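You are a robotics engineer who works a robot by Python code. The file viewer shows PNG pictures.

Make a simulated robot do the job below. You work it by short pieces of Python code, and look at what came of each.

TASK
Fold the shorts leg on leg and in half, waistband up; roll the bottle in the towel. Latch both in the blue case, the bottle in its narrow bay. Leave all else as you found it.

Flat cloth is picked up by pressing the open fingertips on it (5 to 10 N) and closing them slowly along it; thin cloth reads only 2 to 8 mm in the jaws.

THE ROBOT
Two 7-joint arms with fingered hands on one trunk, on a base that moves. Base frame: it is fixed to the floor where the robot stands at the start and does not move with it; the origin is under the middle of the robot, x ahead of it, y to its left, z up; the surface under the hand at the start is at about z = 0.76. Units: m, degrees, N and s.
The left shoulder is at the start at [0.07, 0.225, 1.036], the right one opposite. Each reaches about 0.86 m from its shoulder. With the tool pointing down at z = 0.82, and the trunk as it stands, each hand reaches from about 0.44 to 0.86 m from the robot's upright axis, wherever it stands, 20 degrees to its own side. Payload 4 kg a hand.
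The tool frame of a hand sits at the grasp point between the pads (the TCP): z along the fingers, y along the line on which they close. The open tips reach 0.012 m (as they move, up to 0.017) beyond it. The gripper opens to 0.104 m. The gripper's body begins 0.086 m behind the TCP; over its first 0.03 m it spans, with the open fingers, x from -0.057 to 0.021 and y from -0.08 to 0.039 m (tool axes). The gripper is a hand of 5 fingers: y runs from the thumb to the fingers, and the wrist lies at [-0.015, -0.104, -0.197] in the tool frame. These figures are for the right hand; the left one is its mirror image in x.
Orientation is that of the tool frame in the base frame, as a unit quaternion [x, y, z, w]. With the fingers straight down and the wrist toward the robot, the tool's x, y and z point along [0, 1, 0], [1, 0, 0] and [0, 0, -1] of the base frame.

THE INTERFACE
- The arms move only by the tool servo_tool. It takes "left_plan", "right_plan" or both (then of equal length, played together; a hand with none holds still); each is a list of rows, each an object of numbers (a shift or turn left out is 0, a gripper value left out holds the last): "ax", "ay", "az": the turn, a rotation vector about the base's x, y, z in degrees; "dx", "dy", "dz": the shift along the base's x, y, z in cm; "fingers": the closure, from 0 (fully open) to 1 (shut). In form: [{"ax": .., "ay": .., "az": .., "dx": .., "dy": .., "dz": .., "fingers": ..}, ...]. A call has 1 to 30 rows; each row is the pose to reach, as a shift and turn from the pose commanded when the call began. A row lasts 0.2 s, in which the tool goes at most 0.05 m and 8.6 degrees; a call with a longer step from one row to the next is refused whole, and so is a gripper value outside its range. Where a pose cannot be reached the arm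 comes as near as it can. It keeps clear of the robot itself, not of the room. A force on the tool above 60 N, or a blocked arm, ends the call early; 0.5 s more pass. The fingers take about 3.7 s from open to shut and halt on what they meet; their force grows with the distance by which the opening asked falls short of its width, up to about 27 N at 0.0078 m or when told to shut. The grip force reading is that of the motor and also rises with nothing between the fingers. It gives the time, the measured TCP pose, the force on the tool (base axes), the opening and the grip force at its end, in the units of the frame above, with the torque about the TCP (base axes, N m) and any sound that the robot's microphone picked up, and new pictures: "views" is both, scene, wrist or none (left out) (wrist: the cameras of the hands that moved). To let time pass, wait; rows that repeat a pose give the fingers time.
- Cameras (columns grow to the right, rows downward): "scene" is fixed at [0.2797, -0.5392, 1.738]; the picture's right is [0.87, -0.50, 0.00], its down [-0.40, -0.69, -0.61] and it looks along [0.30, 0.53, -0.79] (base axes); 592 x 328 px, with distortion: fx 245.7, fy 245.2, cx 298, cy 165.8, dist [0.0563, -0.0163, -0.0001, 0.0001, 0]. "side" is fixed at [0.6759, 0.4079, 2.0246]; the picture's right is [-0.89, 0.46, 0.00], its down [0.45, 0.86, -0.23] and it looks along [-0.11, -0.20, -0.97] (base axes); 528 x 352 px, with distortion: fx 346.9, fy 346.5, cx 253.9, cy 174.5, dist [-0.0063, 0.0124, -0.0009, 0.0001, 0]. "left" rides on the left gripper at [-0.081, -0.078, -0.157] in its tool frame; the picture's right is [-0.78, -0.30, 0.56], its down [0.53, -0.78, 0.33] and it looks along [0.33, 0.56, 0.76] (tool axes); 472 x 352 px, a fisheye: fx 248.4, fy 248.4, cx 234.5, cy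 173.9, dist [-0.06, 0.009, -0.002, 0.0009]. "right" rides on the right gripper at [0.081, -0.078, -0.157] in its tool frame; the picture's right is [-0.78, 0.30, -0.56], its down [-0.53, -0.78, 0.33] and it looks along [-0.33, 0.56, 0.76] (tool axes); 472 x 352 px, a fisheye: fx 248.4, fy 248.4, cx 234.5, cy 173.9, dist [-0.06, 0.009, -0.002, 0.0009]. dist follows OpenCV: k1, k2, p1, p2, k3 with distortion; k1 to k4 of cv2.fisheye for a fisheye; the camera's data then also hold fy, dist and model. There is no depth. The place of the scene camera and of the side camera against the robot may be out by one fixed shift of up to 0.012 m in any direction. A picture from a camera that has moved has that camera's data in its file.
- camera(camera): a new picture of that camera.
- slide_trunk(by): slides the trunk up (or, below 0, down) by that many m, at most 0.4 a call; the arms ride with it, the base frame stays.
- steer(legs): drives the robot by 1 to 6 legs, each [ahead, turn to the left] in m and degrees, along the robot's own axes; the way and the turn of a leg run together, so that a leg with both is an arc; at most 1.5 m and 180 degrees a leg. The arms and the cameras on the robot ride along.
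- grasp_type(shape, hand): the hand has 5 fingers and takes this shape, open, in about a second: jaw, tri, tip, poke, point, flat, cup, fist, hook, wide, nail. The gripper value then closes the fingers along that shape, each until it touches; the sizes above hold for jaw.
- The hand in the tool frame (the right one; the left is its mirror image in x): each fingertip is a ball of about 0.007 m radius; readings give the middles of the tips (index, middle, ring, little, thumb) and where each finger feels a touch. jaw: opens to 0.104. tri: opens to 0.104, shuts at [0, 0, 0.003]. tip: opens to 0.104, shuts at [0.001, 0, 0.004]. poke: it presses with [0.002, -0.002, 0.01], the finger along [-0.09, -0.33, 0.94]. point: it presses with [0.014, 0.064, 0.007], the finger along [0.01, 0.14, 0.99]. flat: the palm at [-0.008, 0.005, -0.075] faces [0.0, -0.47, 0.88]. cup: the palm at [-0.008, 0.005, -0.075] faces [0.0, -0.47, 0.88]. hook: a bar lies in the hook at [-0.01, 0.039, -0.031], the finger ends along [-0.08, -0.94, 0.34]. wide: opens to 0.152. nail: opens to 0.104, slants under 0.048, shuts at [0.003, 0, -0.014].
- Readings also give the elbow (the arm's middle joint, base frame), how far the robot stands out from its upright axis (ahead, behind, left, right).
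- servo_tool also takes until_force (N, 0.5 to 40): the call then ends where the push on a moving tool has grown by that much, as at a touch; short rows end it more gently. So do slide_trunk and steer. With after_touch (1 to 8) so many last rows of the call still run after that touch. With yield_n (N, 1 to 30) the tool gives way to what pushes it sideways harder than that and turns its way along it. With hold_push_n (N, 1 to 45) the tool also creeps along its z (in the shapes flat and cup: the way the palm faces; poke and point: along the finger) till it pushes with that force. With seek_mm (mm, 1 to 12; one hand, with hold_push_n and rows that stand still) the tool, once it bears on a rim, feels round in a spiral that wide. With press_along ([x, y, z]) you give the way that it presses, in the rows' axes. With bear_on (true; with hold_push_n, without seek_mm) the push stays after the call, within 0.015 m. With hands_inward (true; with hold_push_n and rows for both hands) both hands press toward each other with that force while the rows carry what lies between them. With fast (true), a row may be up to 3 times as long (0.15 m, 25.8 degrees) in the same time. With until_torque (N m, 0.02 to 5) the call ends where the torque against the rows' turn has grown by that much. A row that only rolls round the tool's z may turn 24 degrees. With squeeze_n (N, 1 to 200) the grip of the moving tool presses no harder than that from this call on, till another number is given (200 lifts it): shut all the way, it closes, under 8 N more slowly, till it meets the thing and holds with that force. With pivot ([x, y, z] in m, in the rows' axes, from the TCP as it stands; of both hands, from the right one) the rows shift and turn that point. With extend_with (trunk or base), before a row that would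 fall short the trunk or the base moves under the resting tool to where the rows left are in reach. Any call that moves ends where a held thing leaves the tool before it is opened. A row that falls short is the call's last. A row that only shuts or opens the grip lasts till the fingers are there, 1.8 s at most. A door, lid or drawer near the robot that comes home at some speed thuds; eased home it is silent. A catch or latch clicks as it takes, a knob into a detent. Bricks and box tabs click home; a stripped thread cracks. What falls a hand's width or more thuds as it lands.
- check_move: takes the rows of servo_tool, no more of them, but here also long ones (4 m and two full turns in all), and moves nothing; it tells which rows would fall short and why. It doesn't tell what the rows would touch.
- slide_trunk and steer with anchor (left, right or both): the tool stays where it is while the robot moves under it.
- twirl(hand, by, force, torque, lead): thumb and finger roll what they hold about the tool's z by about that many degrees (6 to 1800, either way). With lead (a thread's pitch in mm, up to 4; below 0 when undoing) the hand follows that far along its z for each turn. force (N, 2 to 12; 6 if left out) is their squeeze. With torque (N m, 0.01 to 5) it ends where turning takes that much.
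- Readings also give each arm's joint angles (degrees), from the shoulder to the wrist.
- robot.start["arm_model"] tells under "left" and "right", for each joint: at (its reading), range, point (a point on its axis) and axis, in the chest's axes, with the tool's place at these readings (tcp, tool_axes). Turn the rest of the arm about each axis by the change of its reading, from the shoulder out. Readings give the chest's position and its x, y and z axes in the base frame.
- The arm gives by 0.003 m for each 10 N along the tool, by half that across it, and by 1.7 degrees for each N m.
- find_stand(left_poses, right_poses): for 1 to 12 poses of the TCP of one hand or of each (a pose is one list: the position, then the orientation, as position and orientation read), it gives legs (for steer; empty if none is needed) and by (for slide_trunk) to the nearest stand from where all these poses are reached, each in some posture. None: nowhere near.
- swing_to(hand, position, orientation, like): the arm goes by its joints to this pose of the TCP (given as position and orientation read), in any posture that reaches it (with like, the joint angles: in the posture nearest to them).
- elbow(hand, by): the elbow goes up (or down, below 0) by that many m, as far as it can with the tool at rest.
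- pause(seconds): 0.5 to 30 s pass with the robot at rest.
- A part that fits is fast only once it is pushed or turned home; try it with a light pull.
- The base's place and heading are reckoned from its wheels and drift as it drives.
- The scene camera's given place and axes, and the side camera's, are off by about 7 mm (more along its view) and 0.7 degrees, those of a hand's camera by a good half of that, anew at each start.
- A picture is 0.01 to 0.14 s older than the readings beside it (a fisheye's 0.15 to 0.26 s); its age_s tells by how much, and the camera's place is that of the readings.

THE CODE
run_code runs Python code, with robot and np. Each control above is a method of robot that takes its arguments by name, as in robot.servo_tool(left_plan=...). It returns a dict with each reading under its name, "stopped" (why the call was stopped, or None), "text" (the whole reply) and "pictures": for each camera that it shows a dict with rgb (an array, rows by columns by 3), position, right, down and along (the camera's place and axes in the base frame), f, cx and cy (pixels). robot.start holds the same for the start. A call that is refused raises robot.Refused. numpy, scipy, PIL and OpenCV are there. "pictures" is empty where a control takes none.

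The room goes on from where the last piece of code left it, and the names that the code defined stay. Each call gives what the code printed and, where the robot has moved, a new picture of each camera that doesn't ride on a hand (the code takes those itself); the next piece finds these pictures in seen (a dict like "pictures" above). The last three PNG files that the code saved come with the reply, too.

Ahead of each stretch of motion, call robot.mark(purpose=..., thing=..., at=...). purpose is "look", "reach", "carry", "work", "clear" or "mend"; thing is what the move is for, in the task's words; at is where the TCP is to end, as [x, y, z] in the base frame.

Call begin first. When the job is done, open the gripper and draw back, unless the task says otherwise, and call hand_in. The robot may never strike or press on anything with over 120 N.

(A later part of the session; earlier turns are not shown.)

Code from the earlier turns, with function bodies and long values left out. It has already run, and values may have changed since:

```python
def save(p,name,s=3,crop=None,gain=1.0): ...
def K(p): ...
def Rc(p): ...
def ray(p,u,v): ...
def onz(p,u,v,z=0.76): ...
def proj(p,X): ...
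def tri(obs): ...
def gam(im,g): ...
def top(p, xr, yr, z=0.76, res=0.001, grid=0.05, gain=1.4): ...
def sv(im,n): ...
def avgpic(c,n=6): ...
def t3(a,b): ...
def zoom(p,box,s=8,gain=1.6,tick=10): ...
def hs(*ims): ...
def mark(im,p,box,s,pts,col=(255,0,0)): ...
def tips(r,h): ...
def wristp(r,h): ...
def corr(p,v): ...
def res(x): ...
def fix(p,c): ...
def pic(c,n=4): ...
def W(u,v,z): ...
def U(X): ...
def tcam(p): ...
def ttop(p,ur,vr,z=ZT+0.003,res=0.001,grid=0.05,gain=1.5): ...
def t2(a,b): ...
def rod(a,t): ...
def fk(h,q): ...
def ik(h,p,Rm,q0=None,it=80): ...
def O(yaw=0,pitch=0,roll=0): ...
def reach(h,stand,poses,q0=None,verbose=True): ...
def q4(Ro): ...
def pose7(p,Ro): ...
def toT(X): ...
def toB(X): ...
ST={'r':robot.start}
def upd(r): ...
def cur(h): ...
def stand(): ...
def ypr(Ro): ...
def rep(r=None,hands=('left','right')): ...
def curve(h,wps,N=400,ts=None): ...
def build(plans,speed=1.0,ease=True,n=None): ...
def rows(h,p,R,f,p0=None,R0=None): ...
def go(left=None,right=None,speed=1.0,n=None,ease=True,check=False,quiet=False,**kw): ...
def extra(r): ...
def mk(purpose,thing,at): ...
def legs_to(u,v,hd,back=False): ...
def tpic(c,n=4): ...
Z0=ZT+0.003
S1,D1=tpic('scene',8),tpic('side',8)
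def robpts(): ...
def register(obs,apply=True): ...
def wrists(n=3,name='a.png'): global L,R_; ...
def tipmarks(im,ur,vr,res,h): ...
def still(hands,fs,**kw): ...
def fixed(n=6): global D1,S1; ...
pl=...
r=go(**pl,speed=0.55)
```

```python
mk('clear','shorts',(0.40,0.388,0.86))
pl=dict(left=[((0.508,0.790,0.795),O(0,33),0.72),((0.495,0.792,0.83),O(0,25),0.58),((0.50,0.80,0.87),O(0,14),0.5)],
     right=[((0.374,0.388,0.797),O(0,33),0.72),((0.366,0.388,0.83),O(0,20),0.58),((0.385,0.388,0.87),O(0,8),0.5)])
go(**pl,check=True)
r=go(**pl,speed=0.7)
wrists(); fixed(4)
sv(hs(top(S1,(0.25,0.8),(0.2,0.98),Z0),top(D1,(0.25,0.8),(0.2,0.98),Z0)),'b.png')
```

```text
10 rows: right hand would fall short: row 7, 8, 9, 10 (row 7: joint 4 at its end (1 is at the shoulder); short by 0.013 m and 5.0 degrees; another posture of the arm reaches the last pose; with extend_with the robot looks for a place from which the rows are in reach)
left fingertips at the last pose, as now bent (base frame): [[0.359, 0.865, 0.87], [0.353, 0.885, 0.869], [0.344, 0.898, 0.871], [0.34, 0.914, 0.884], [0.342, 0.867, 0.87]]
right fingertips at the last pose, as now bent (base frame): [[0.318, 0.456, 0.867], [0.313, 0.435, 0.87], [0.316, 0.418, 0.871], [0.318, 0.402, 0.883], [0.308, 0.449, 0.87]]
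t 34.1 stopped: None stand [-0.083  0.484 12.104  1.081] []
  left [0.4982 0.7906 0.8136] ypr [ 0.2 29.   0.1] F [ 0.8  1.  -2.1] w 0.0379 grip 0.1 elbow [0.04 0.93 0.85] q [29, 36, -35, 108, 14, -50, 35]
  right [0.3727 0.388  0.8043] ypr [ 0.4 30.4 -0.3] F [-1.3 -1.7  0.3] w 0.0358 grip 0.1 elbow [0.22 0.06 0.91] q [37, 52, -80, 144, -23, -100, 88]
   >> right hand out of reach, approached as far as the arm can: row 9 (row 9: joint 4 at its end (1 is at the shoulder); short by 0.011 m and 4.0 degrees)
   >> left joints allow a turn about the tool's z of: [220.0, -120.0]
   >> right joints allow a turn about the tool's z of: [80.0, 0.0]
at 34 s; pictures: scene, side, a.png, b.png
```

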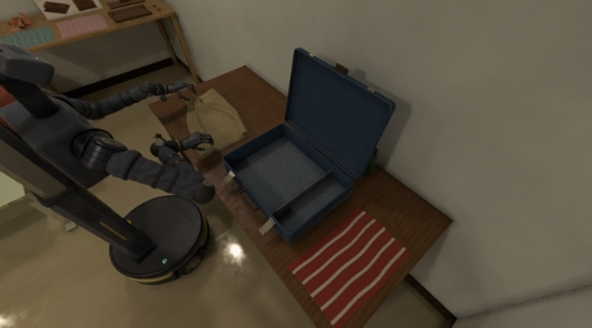

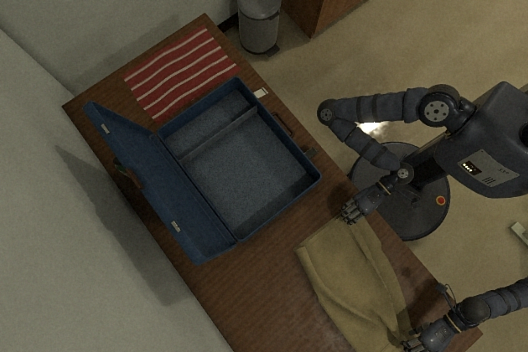

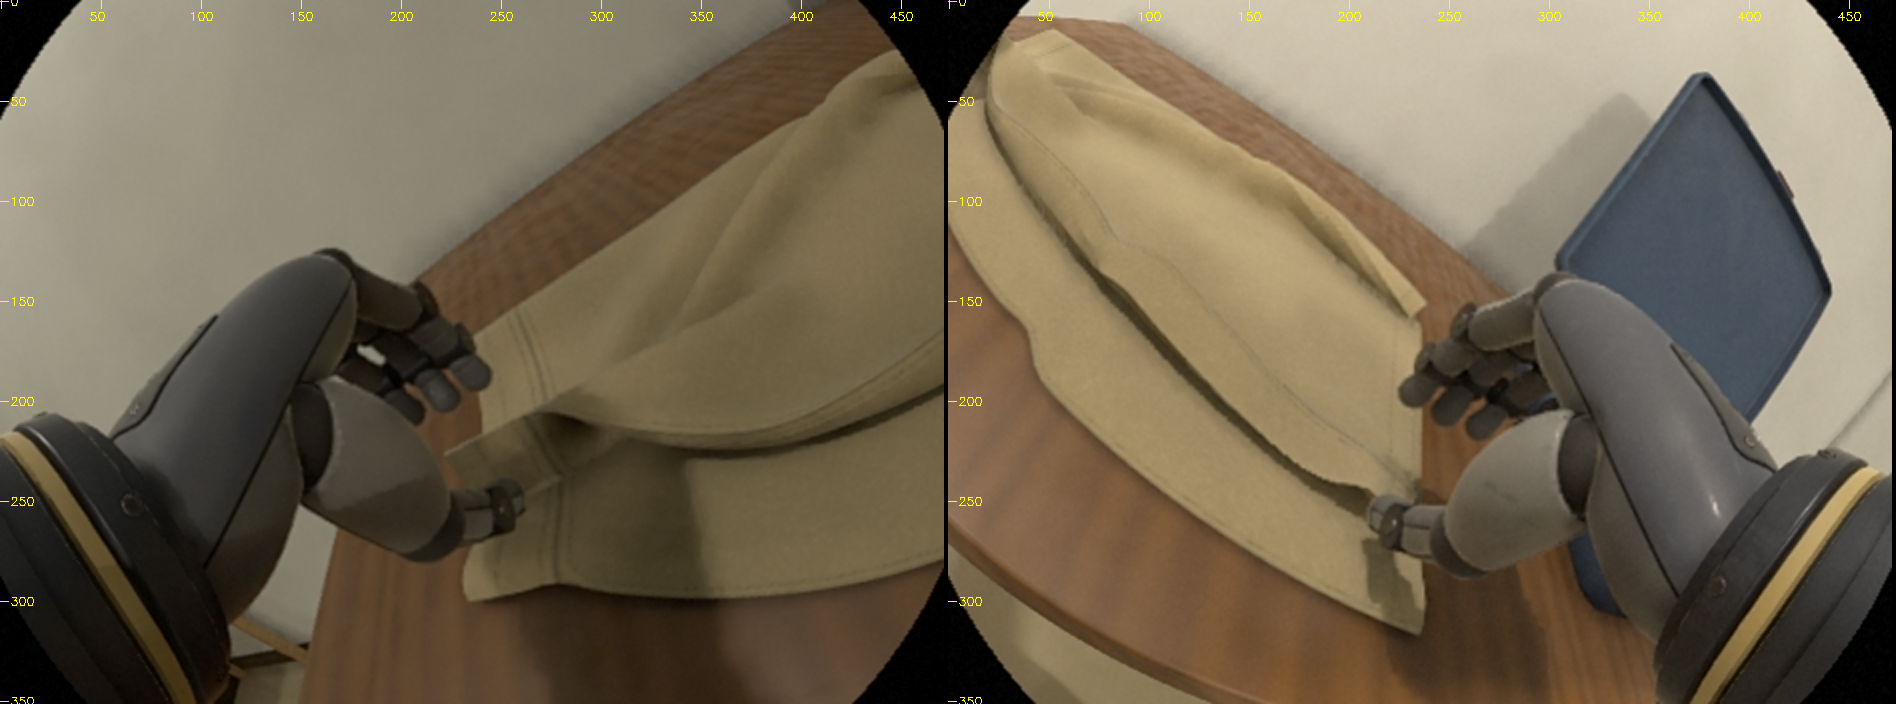

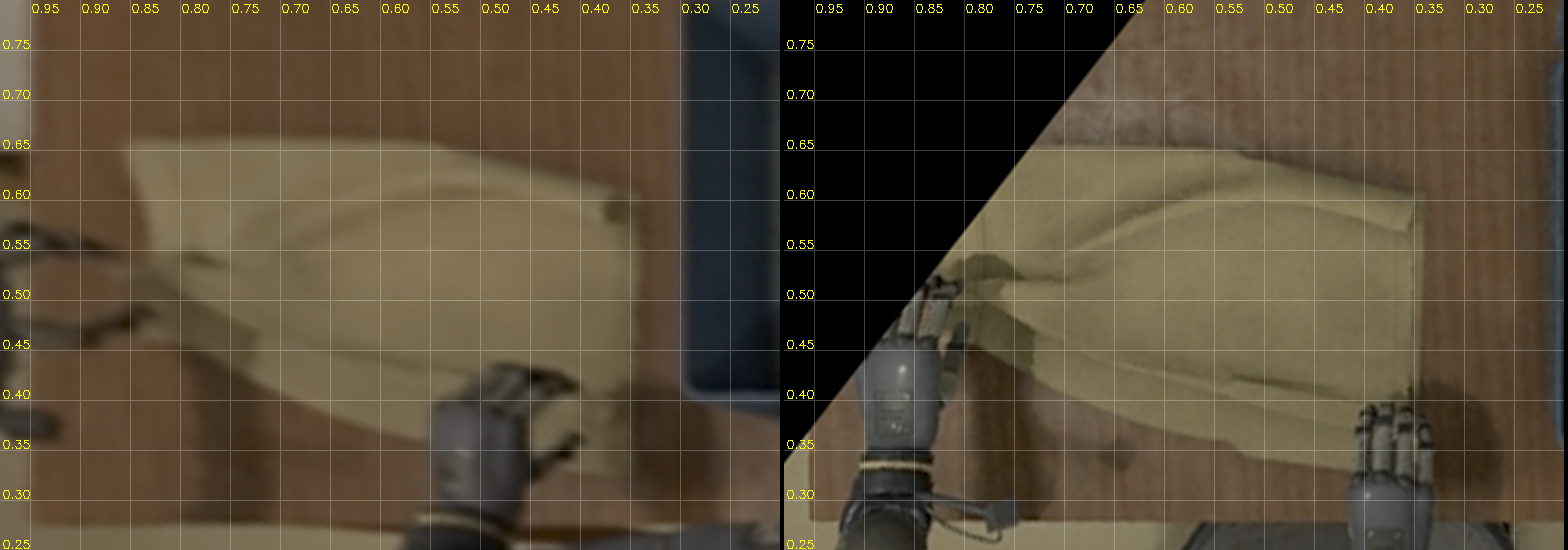

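```python
L,R_=tpic('left',8),tpic('right',8); fixed(10)
sv(zoom(R_,(0,0,300,330),4,1.0,20),'a.png'); sv(zoom(L,(190,0,472,330),4,1.3,20),'b.png')
sv(hs(zoom(S1,(160,75,260,175),8,1.5),zoom(D1,(285,190,435,352),6,1.5)),'c.png')
```

```text
at 34 s; pictures: a.png, b.png, c.png
```

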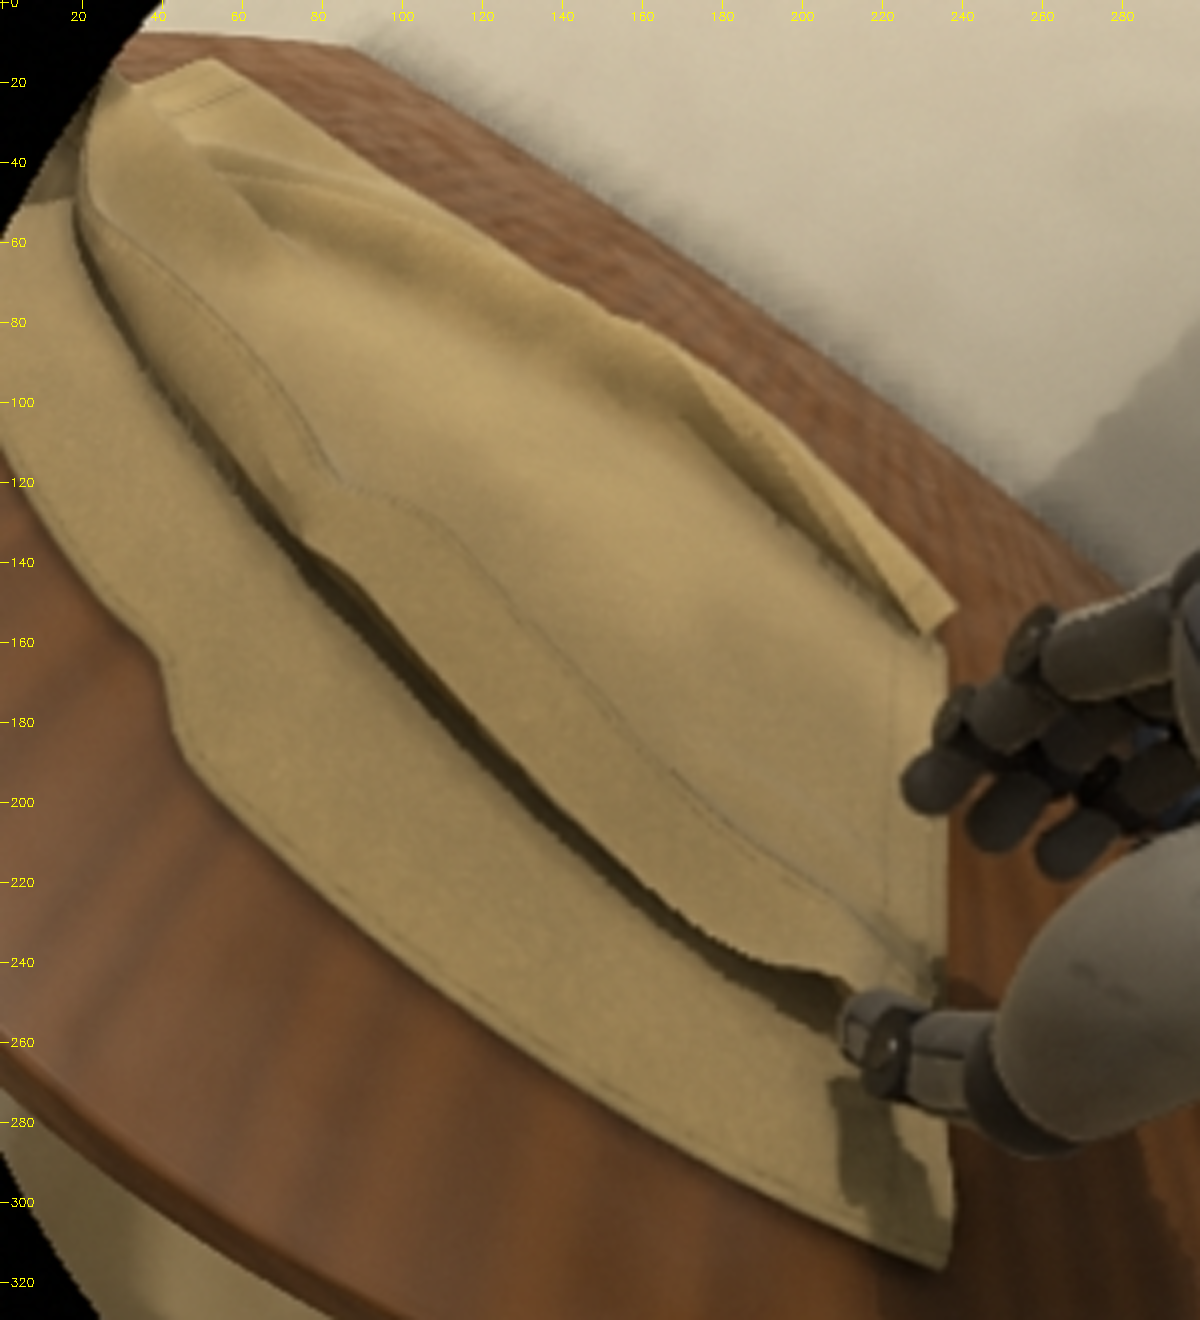

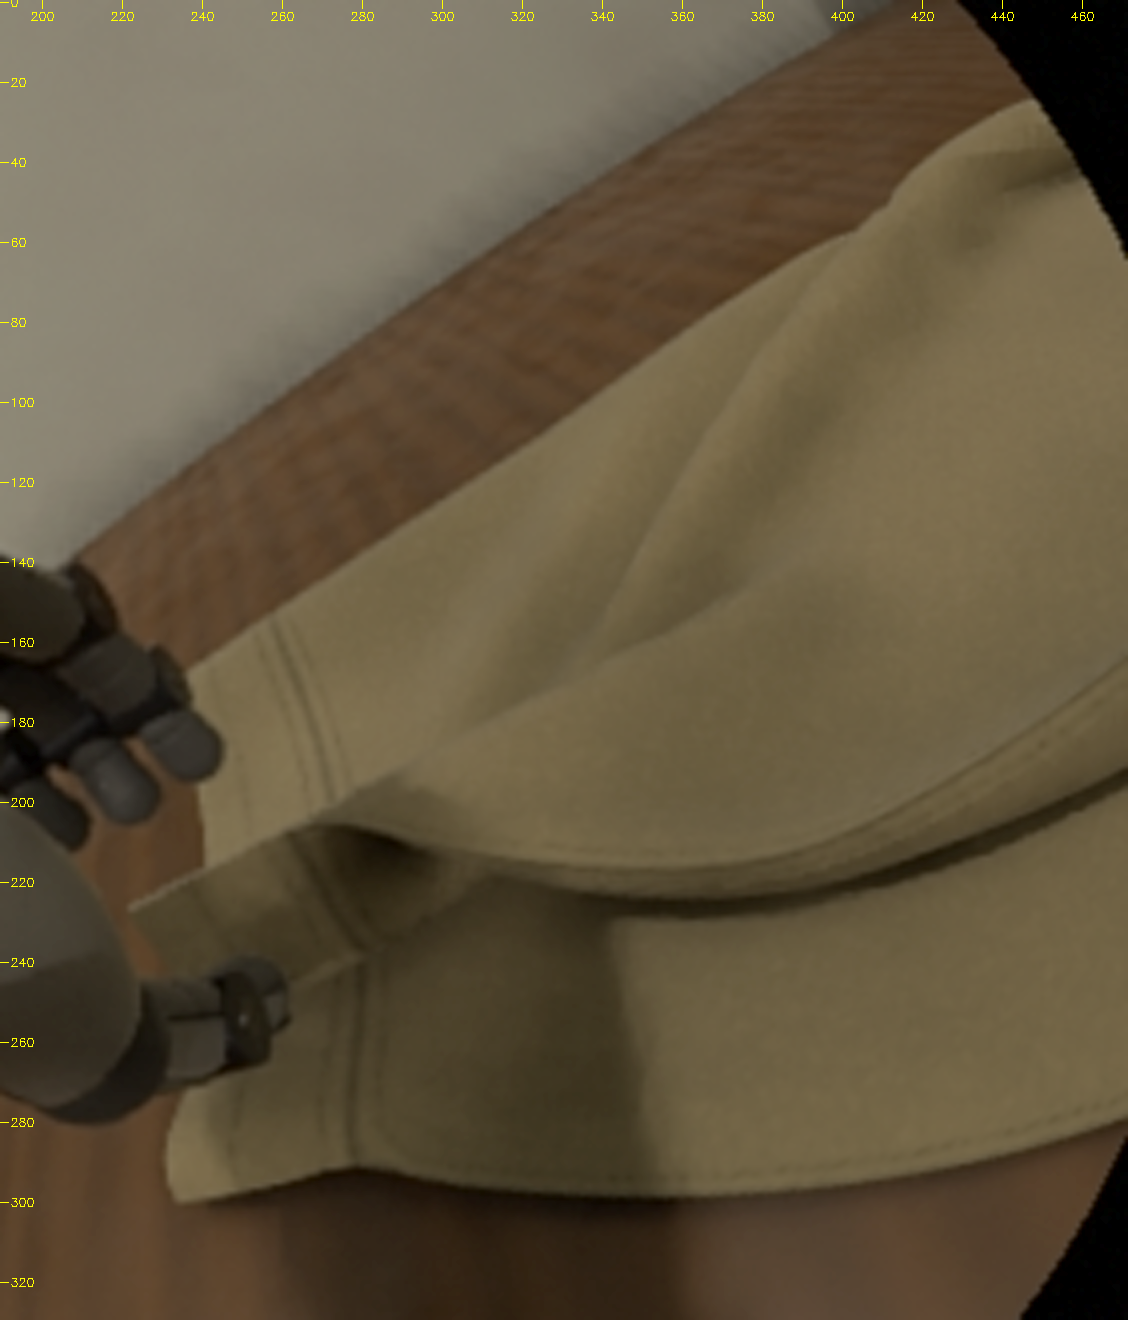

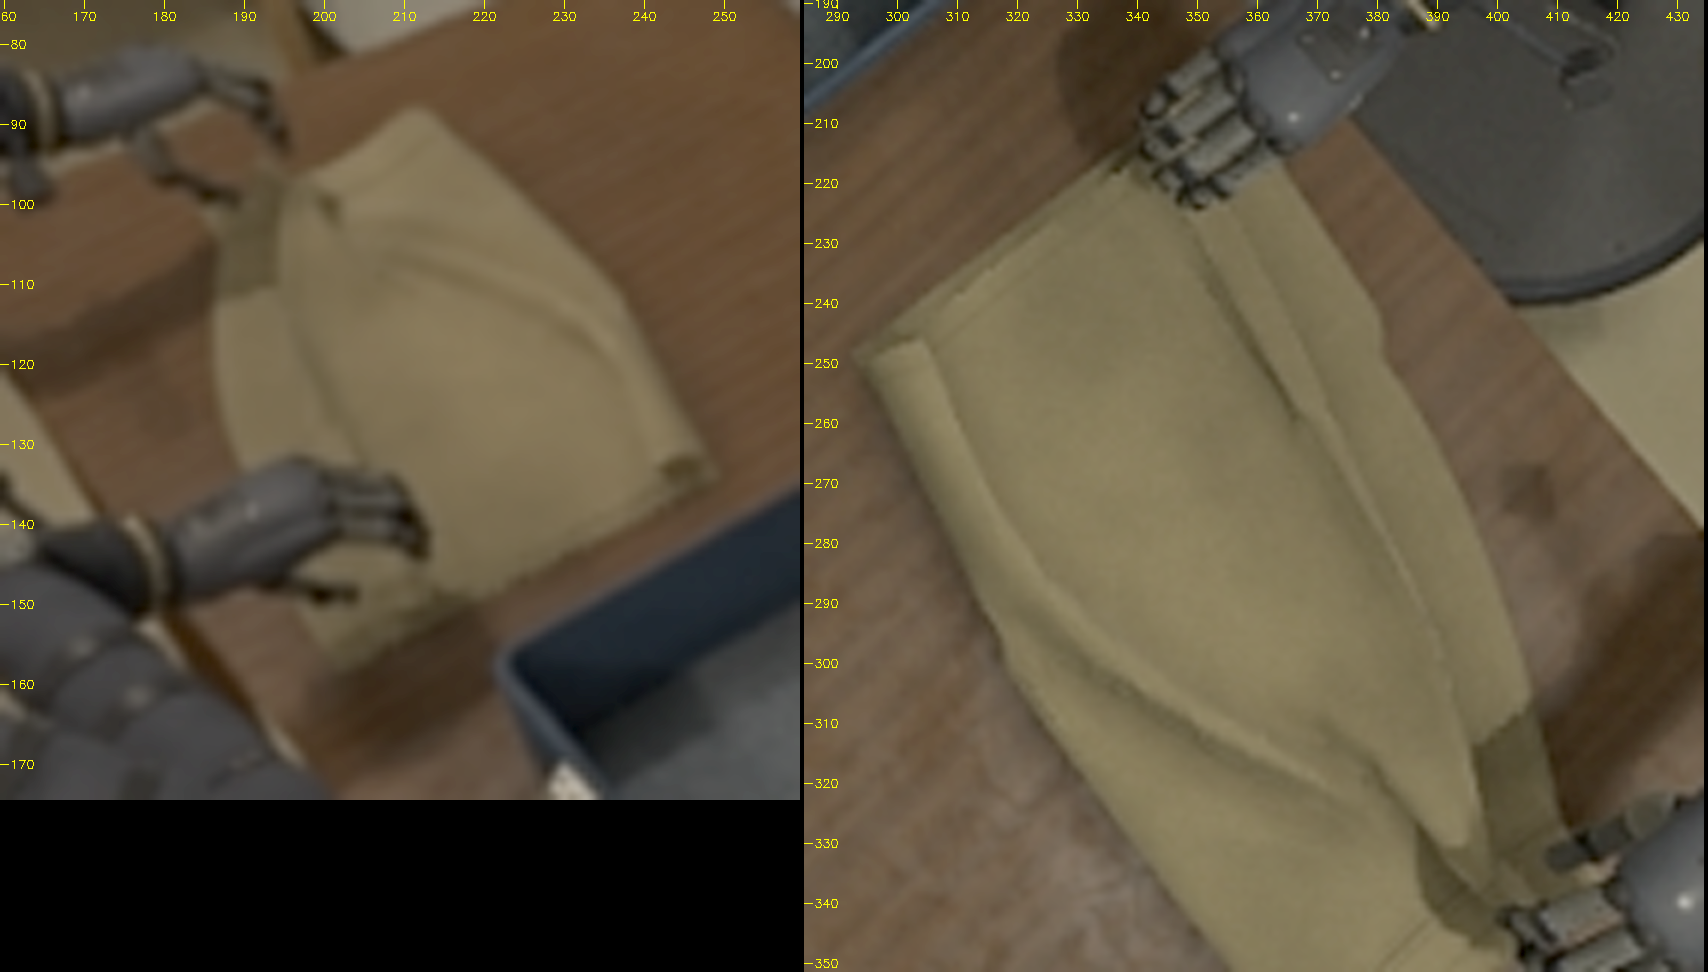

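```python
print('kink',tri([(R_,85,120),(D1,366.7,259)]))
print('inner lip corner',tri([(R_,231,158),(D1,305,246.5)]),tri([(R_,238.5,151),(D1,299.5,247)]))
print('crease base R',[onz(R_,u,v,0.763).round(3) for u,v in [(210,259),(190,248),(160,225),(120,188),(75,140),(40,97),(22,62)]])
print('lower edge R',[onz(R_,u,v,0.761).round(3) for u,v in [(236,316),(180,287),(100,240),(47,190),(38,162),(5,120)]])
print('crease base L',[onz(L,u,v,0.763).round(3) for u,v in [(262,246),(281,238),(315,218),(350,226),(400,220),(460,199)]])
print('lower edge L',[onz(L,u,v,0.761).round(3) for u,v in [(233,299),(280,291),(350,298),(420,292),(470,280)]])
for z in (0.775,0.785,0.795,0.805):
    print(z,'R top',[onz(R_,u,v,z).round(3)[:2].tolist() for u,v in [(234,245),(220,232),(200,218),(170,193),(130,155),(85,120),(50,72),(22,50)]])
    print(z,'L top',[onz(L,u,v,z).round(3)[:2].tolist() for u,v in [(222,227),(262,207),(275,205),(310,213),(350,216),(400,207),(460,172)]])
a=top(D1,(0.28,0.70),(0.3,0.88),0.785,0.0005,0.02); sv(a,'a.png')
a=top(S1,(0.28,0.70),(0.3,0.88),0.785,0.0005,0.02); sv(a,'b.png')
```

```text
kink (array([0.4254, 0.5344, 0.7762]), [0.0067, 0.0067])
inner lip corner (array([0.57  , 0.3613, 0.7767]), [0.0001, 0.0001]) (array([0.5883, 0.352 , 0.7868]), [0.0021, 0.0021])
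crease base R [array([0.371, 0.378, 0.763]), array([0.372, 0.399, 0.763]), array([0.379, 0.43 , 0.763]), array([0.391, 0.475, 0.763]), array([0.409, 0.537, 0.763]), array([0.429, 0.609, 0.763]), array([0.462, 0.688, 0.763])]
lower edge R [array([0.323, 0.348, 0.761]), array([0.33 , 0.401, 0.761]), array([0.334, 0.468, 0.761]), array([0.343, 0.522, 0.761]), array([0.359, 0.545, 0.761]), array([0.369, 0.605, 0.761])]
crease base L [array([0.511, 0.803, 0.763]), array([0.509, 0.782, 0.763]), array([0.509, 0.747, 0.763]), array([0.481, 0.722, 0.763]), array([0.459, 0.687, 0.763]), array([0.44 , 0.64 , 0.763])]
lower edge L [array([0.467, 0.839, 0.761]), array([0.456, 0.791, 0.761]), array([0.425, 0.741, 0.761]), array([0.403, 0.698, 0.761]), array([0.388, 0.666, 0.761])]
0.775 R top [[0.391, 0.36], [0.398, 0.376], [0.401, 0.399], [0.409, 0.433], [0.425, 0.483], [0.428, 0.542], [0.464, 0.632], [0.464, 0.7]]
0.775 L top [[0.555, 0.845], [0.549, 0.791], [0.54, 0.777], [0.505, 0.746], [0.479, 0.718], [0.459, 0.684], [0.449, 0.631]]
0.785 R top [[0.378, 0.368], [0.384, 0.384], [0.387, 0.405], [0.395, 0.436], [0.409, 0.482], [0.413, 0.537], [0.445, 0.619], [0.446, 0.682]]
0.785 L top [[0.541, 0.835], [0.535, 0.785], [0.527, 0.772], [0.494, 0.744], [0.47, 0.718], [0.452, 0.686], [0.443, 0.637]]
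0.795 R top [[0.365, 0.377], [0.371, 0.391], [0.374, 0.41], [0.381, 0.439], [0.394, 0.481], [0.397, 0.531], [0.427, 0.606], [0.427, 0.664]]
0.795 L top [[0.526, 0.825], [0.521, 0.78], [0.513, 0.767], [0.483, 0.741], [0.461, 0.717], [0.444, 0.688], [0.436, 0.642]]
0.805 R top [[0.353, 0.386], [0.358, 0.398], [0.36, 0.416], [0.367, 0.442], [0.379, 0.48], [0.382, 0.525], [0.409, 0.594], [0.409, 0.646]]
0.805 L top [[0.511, 0.816], [0.507, 0.774], [0.5, 0.762], [0.472, 0.739], [0.452, 0.717], [0.437, 0.69], [0.429, 0.648]]
at 34 s; pictures: a.png, b.png
```

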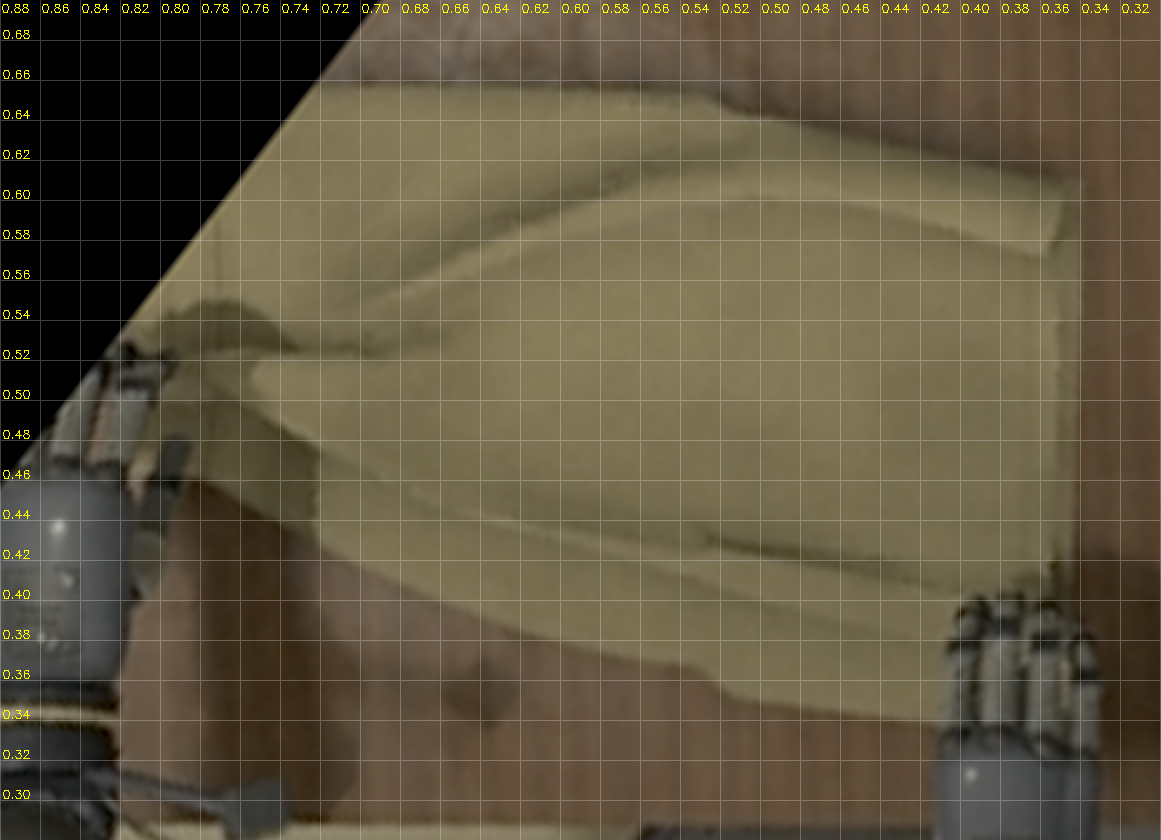

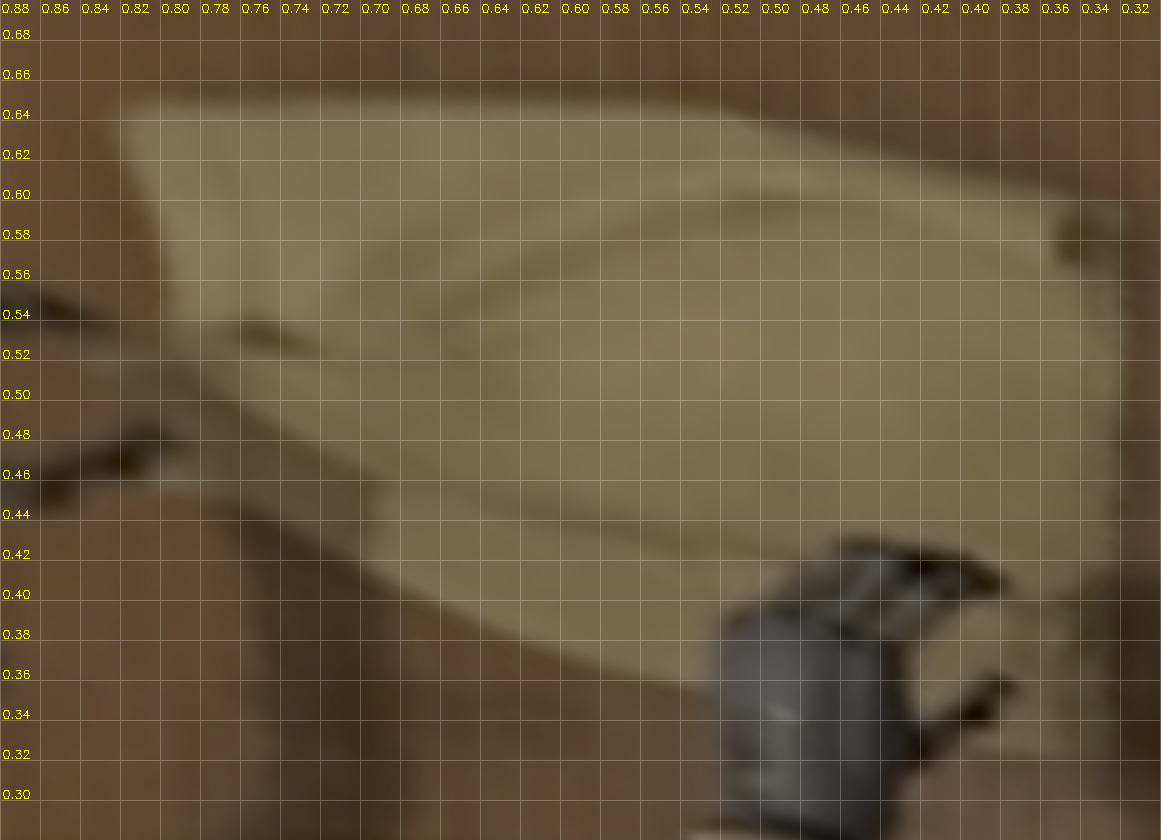

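```python
_go=go
def go(force=False,**kw):
    if kw.get('check'): return _go(**kw)
    plans={h:kw[h] for h in('left','right') if kw.get(h)}
    b=build(plans,kw.get('speed',1.0),kw.get('ease',True),kw.get('n')); N=len(next(iter(b.values()))[0])
    idx=np.unique(np.linspace(0,N-1,min(N,30)).round().astype(int))
    t=robot.check_move(**{h+'_plan':rows(h,v[0][idx],v[1][idx],v[2][idx]) for h,v in b.items()})['text']
    if 'every row is in reach' not in t and not force: raise RuntimeError(t)
    return _go(**kw)
def at(X,Ro,off): return tuple(np.array(X,float)-Ro.apply(off))
def fo(h,f): return np.array([0.003 if h=='left' else -0.003,0.059-0.052*f,0.004])   # between index and middle tip
f=0.3; oR=O(-10,-15); oL=O(0,-15); zb=0.7745
mk('work','shorts',at((0.33,0.455,zb),oR,fo('right',f)))
pl=dict(right=[((0.405,0.41,0.82),O(-4,10),0.45),(at((0.44,0.43,0.79),O(-8,-8),fo('right',f)),O(-8,-8),f),(at((0.432,0.433,zb),oR,fo('right',f)),oR,f),(at((0.385,0.443,zb),oR,fo('right',f)),oR,f),(at((0.335,0.453,zb),oR,fo('right',f)),oR,f)],
        left=[((0.52,0.79,0.83),O(0,10),0.45),(at((0.56,0.785,0.80),O(0,-8),fo('left',f)),O(0,-8),f),(at((0.552,0.783,zb+0.002),oL,fo('left',f)),oL,f),(at((0.505,0.785,zb),oL,fo('left',f)),oL,f),(at((0.462,0.788,zb),oL,fo('left',f)),oL,f)])
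r=go(**pl,speed=0.65)
wrists(); fixed(4)
def tops(name='b.png',ur=(0.25,0.8),vr=(0.2,0.98),z=0.765,res=0.0009): sv(hs(top(S1,ur,vr,z,res),top(D1,ur,vr,z,res)),name)
tops()
```

```text
t 37.3 stopped: None stand [-0.083  0.484 12.104  1.08 ] []
  left [0.4209 0.7852 0.7899] ypr [  0.  -14.9  -0.1] F [ 1.4 -0.6  1.9] w 0.0714 grip 0.0 elbow [0.11 0.93 0.9 ] q [47, 34, -41, 99, 45, -93, 28]
  right [0.2955 0.463  0.7887] ypr [-10.3 -15.   -0. ] F [ 0.8 -1.5  0.9] w 0.0746 grip 0.0 elbow [0.32 0.16 0.97] q [65, 36, -82, 134, 50, -108, 113]
   >> left joints allow a turn about the tool's z of: [120.0, -150.0]
   >> right joints allow a turn about the tool's z of: [60.0, -280.0]
at 37 s; pictures: scene, side, a.png, b.png
```

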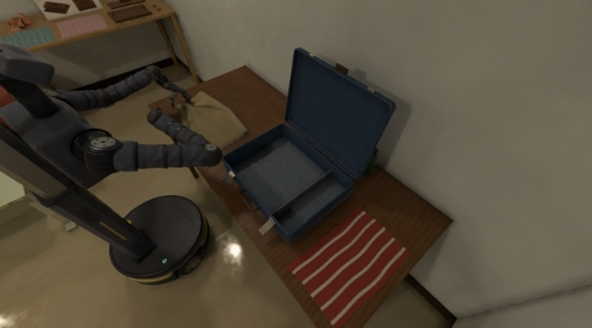

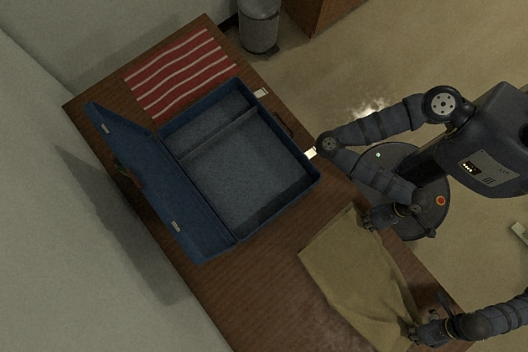

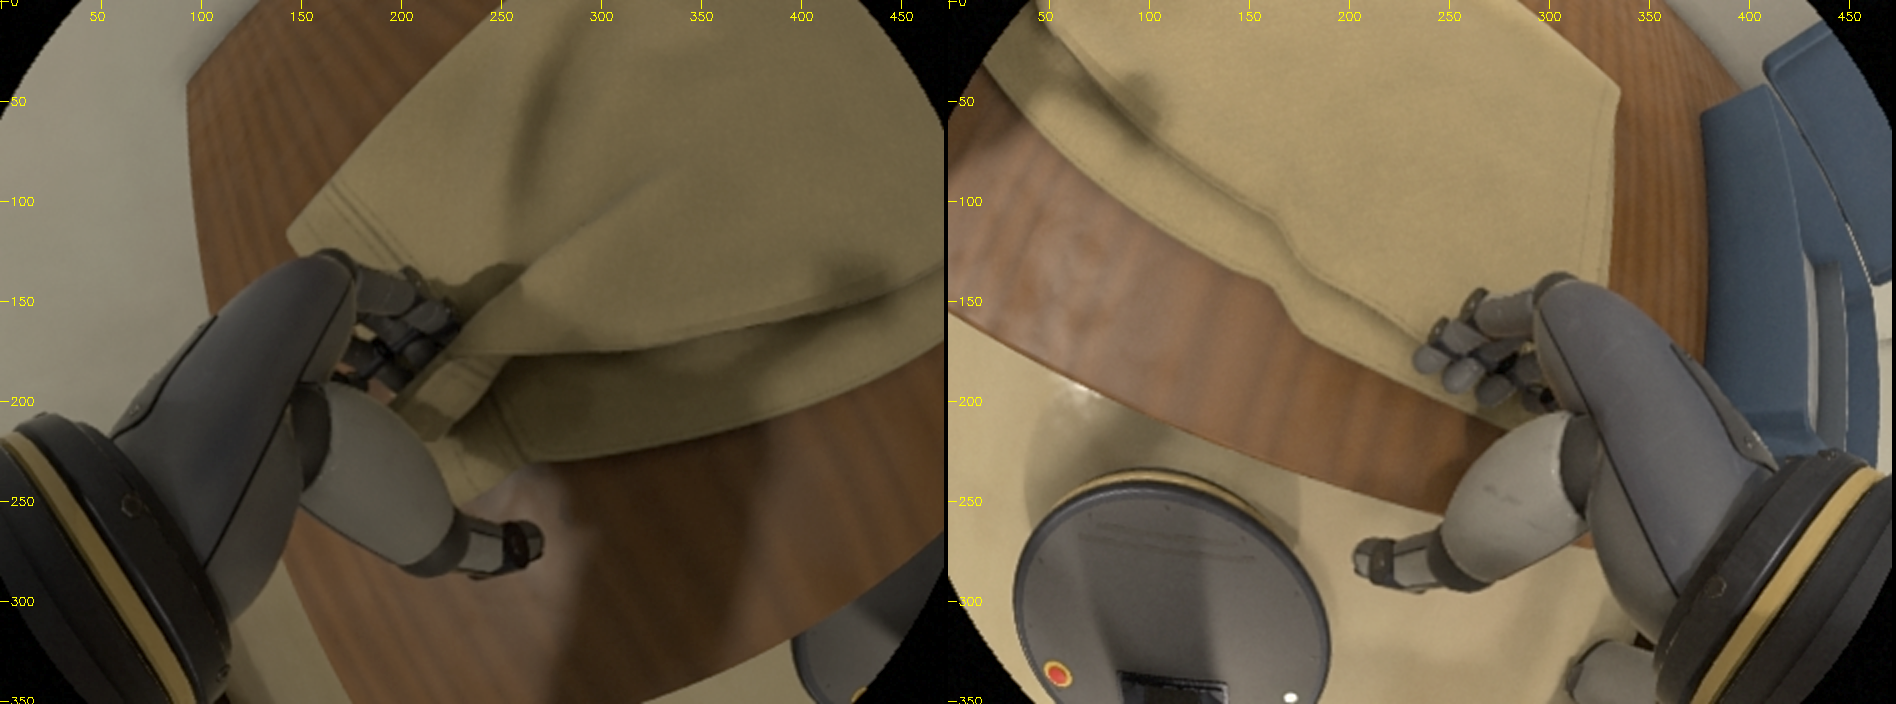

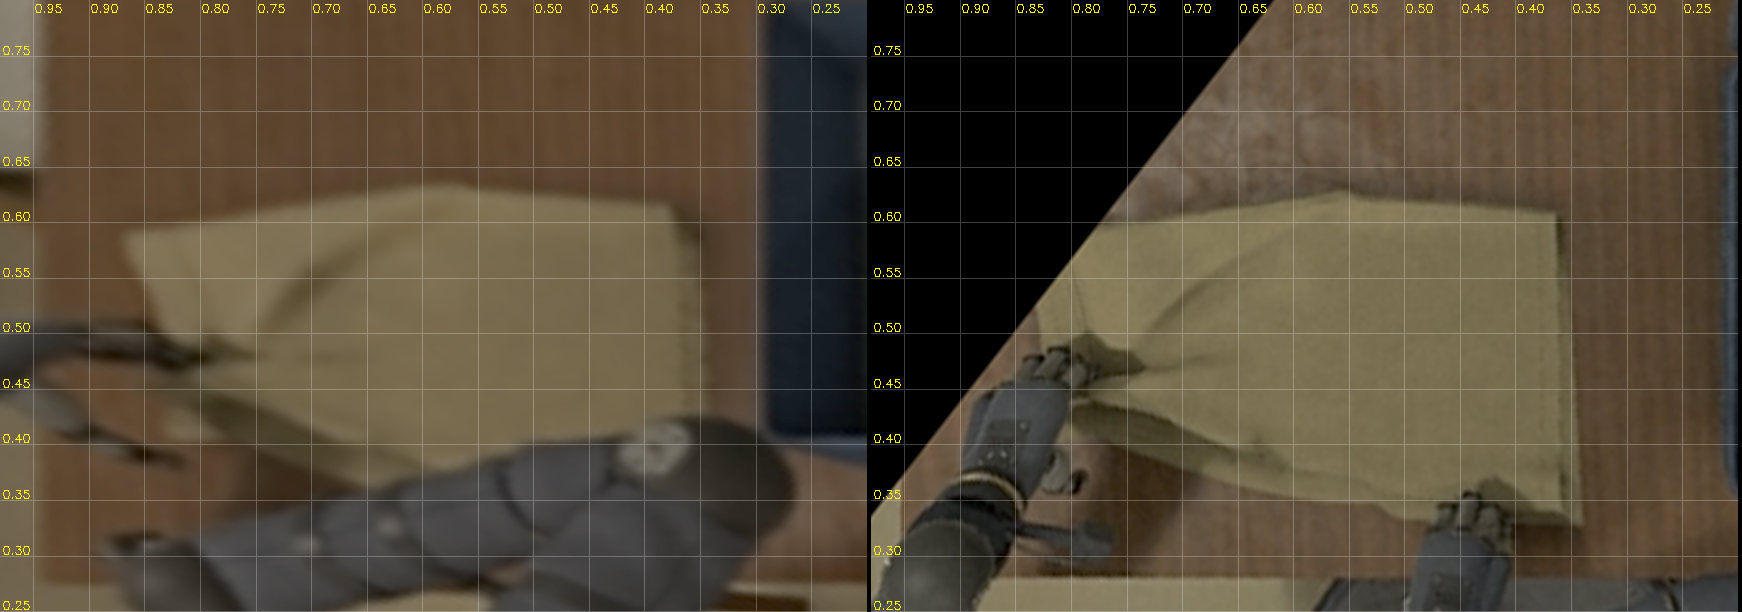

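```python
L=tpic('left',8); fixed(8)
print([toT(x).round(4).tolist() for x in tips(ST['r'],'left')])
sv(hs(zoom(L,(130,90,330,280),5,1.6,10),zoom(D1,(370,290,450,352),9,1.6)),'a.png')
for z in (0.762,0.775,0.79,0.80):
    print(z,[onz(L,u,v,z).round(3)[:2].tolist() for u,v in [(195,203),(222,176),(217,221),(246,193),(257,176),(262,231),(236,250)]])
```

```text
[[0.4629, 0.7795, 0.7742], [0.4626, 0.796, 0.7746], [0.4623, 0.8129, 0.778], [0.467, 0.8281, 0.7914], [0.3776, 0.7851, 0.7983]]
0.762 [[0.462, 0.833], [0.469, 0.794], [0.435, 0.819], [0.442, 0.781], [0.45, 0.764], [0.406, 0.784], [0.402, 0.814]]
0.775 [[0.457, 0.825], [0.463, 0.788], [0.431, 0.812], [0.439, 0.776], [0.446, 0.761], [0.405, 0.779], [0.401, 0.807]]
0.79 [[0.451, 0.815], [0.457, 0.782], [0.428, 0.803], [0.434, 0.77], [0.441, 0.756], [0.403, 0.773], [0.4, 0.799]]
0.8 [[0.447, 0.809], [0.453, 0.777], [0.425, 0.797], [0.432, 0.766], [0.438, 0.753], [0.402, 0.769], [0.399, 0.794]]
at 37 s; pictures: a.png
```

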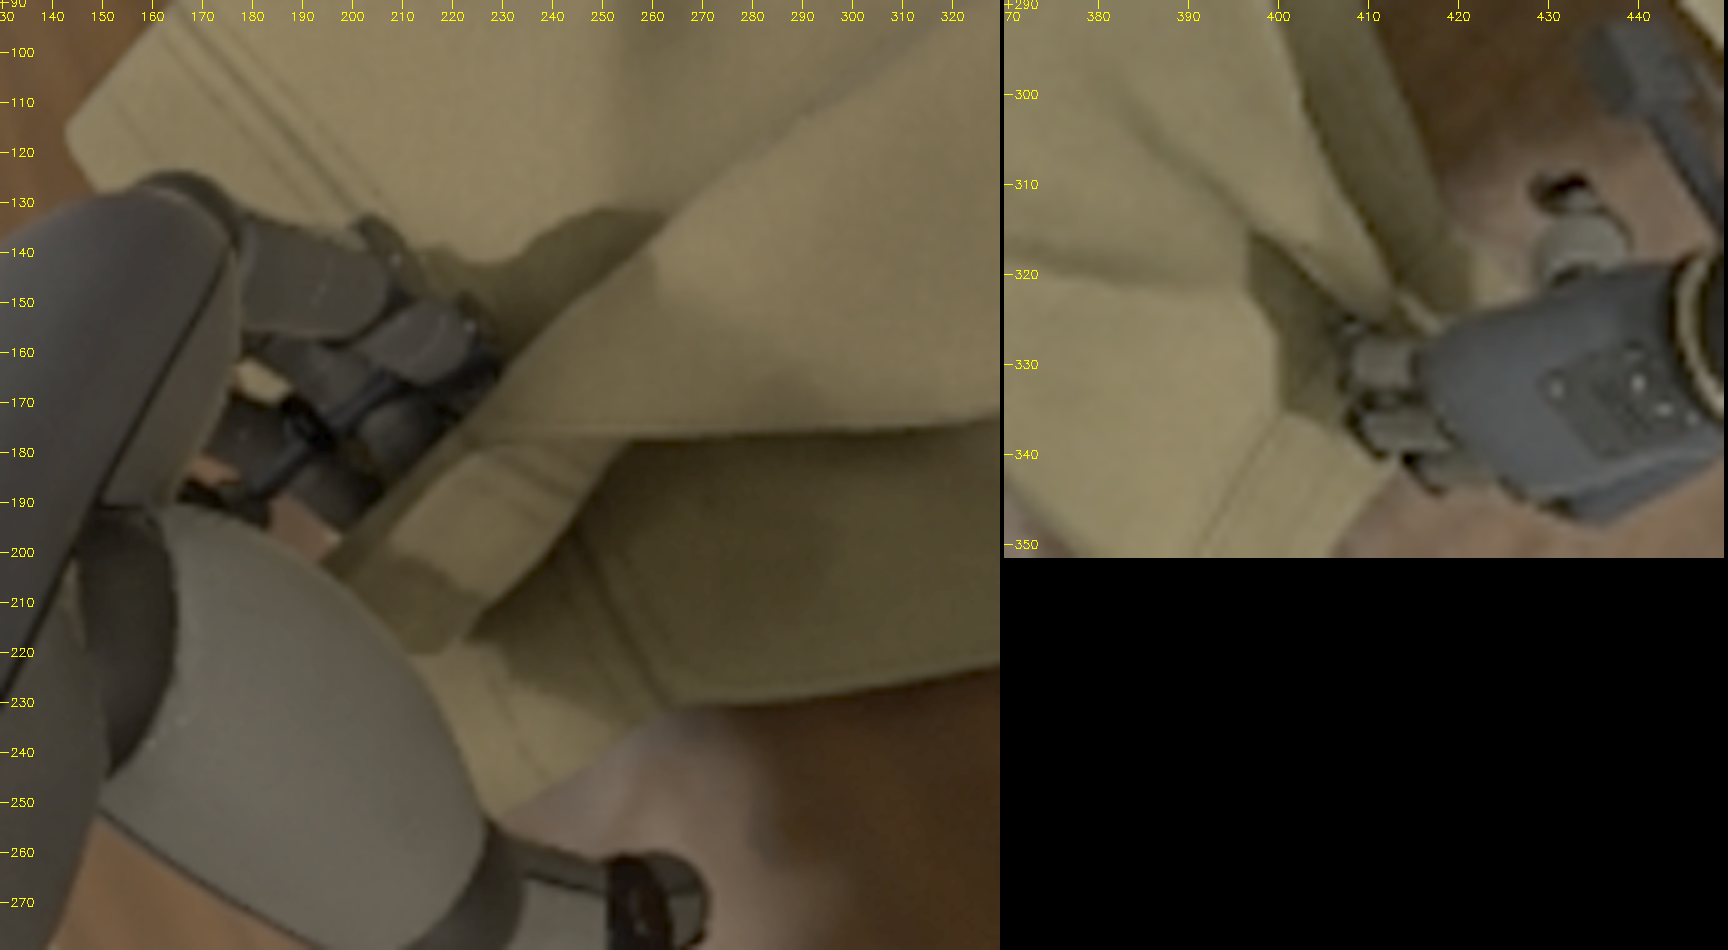

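```python
mk('work','shorts',at((0.412,0.79,0.773),oL,fo('left',f)))
pl=dict(left=[(at(X,oL,fo('left',f)),oL,f) for X in [(0.461,0.789,0.788),(0.445,0.790,0.797),(0.425,0.790,0.792),(0.413,0.790,0.780),(0.412,0.790,0.773)]],
        right=[((0.30,0.46,0.81),O(-8,-14),f),((0.34,0.44,0.86),O(5,-8),f),((0.41,0.41,0.89),O(25,0),f)])
r=go(**pl,speed=0.6)
wrists(); fixed(4); tops()
```

```text
t 39.9 stopped: None stand [-0.083  0.484 12.104  1.08 ] []
  left [0.3719 0.7863 0.7884] ypr [ -0.1 -14.9  -0.1] F [-1.  -2.   2.7] w 0.0714 grip 0.0 elbow [0.07 0.95 0.89] q [41, 39, -39, 110, 46, -95, 32]
  right [0.4105 0.4098 0.8906] ypr [24.9 -0.2 -0.2] F [-1.1 -1.1  1.5] w 0.0746 grip 0.1 elbow [0.27 0.05 1.06] q [81, 60, -78, 132, 58, -77, 61]
   >> left joints allow a turn about the tool's z of: [190.0, -150.0]
   >> right joints allow a turn about the tool's z of: [110.0, -220.0]
at 40 s; pictures: scene, side, a.png, b.png
```

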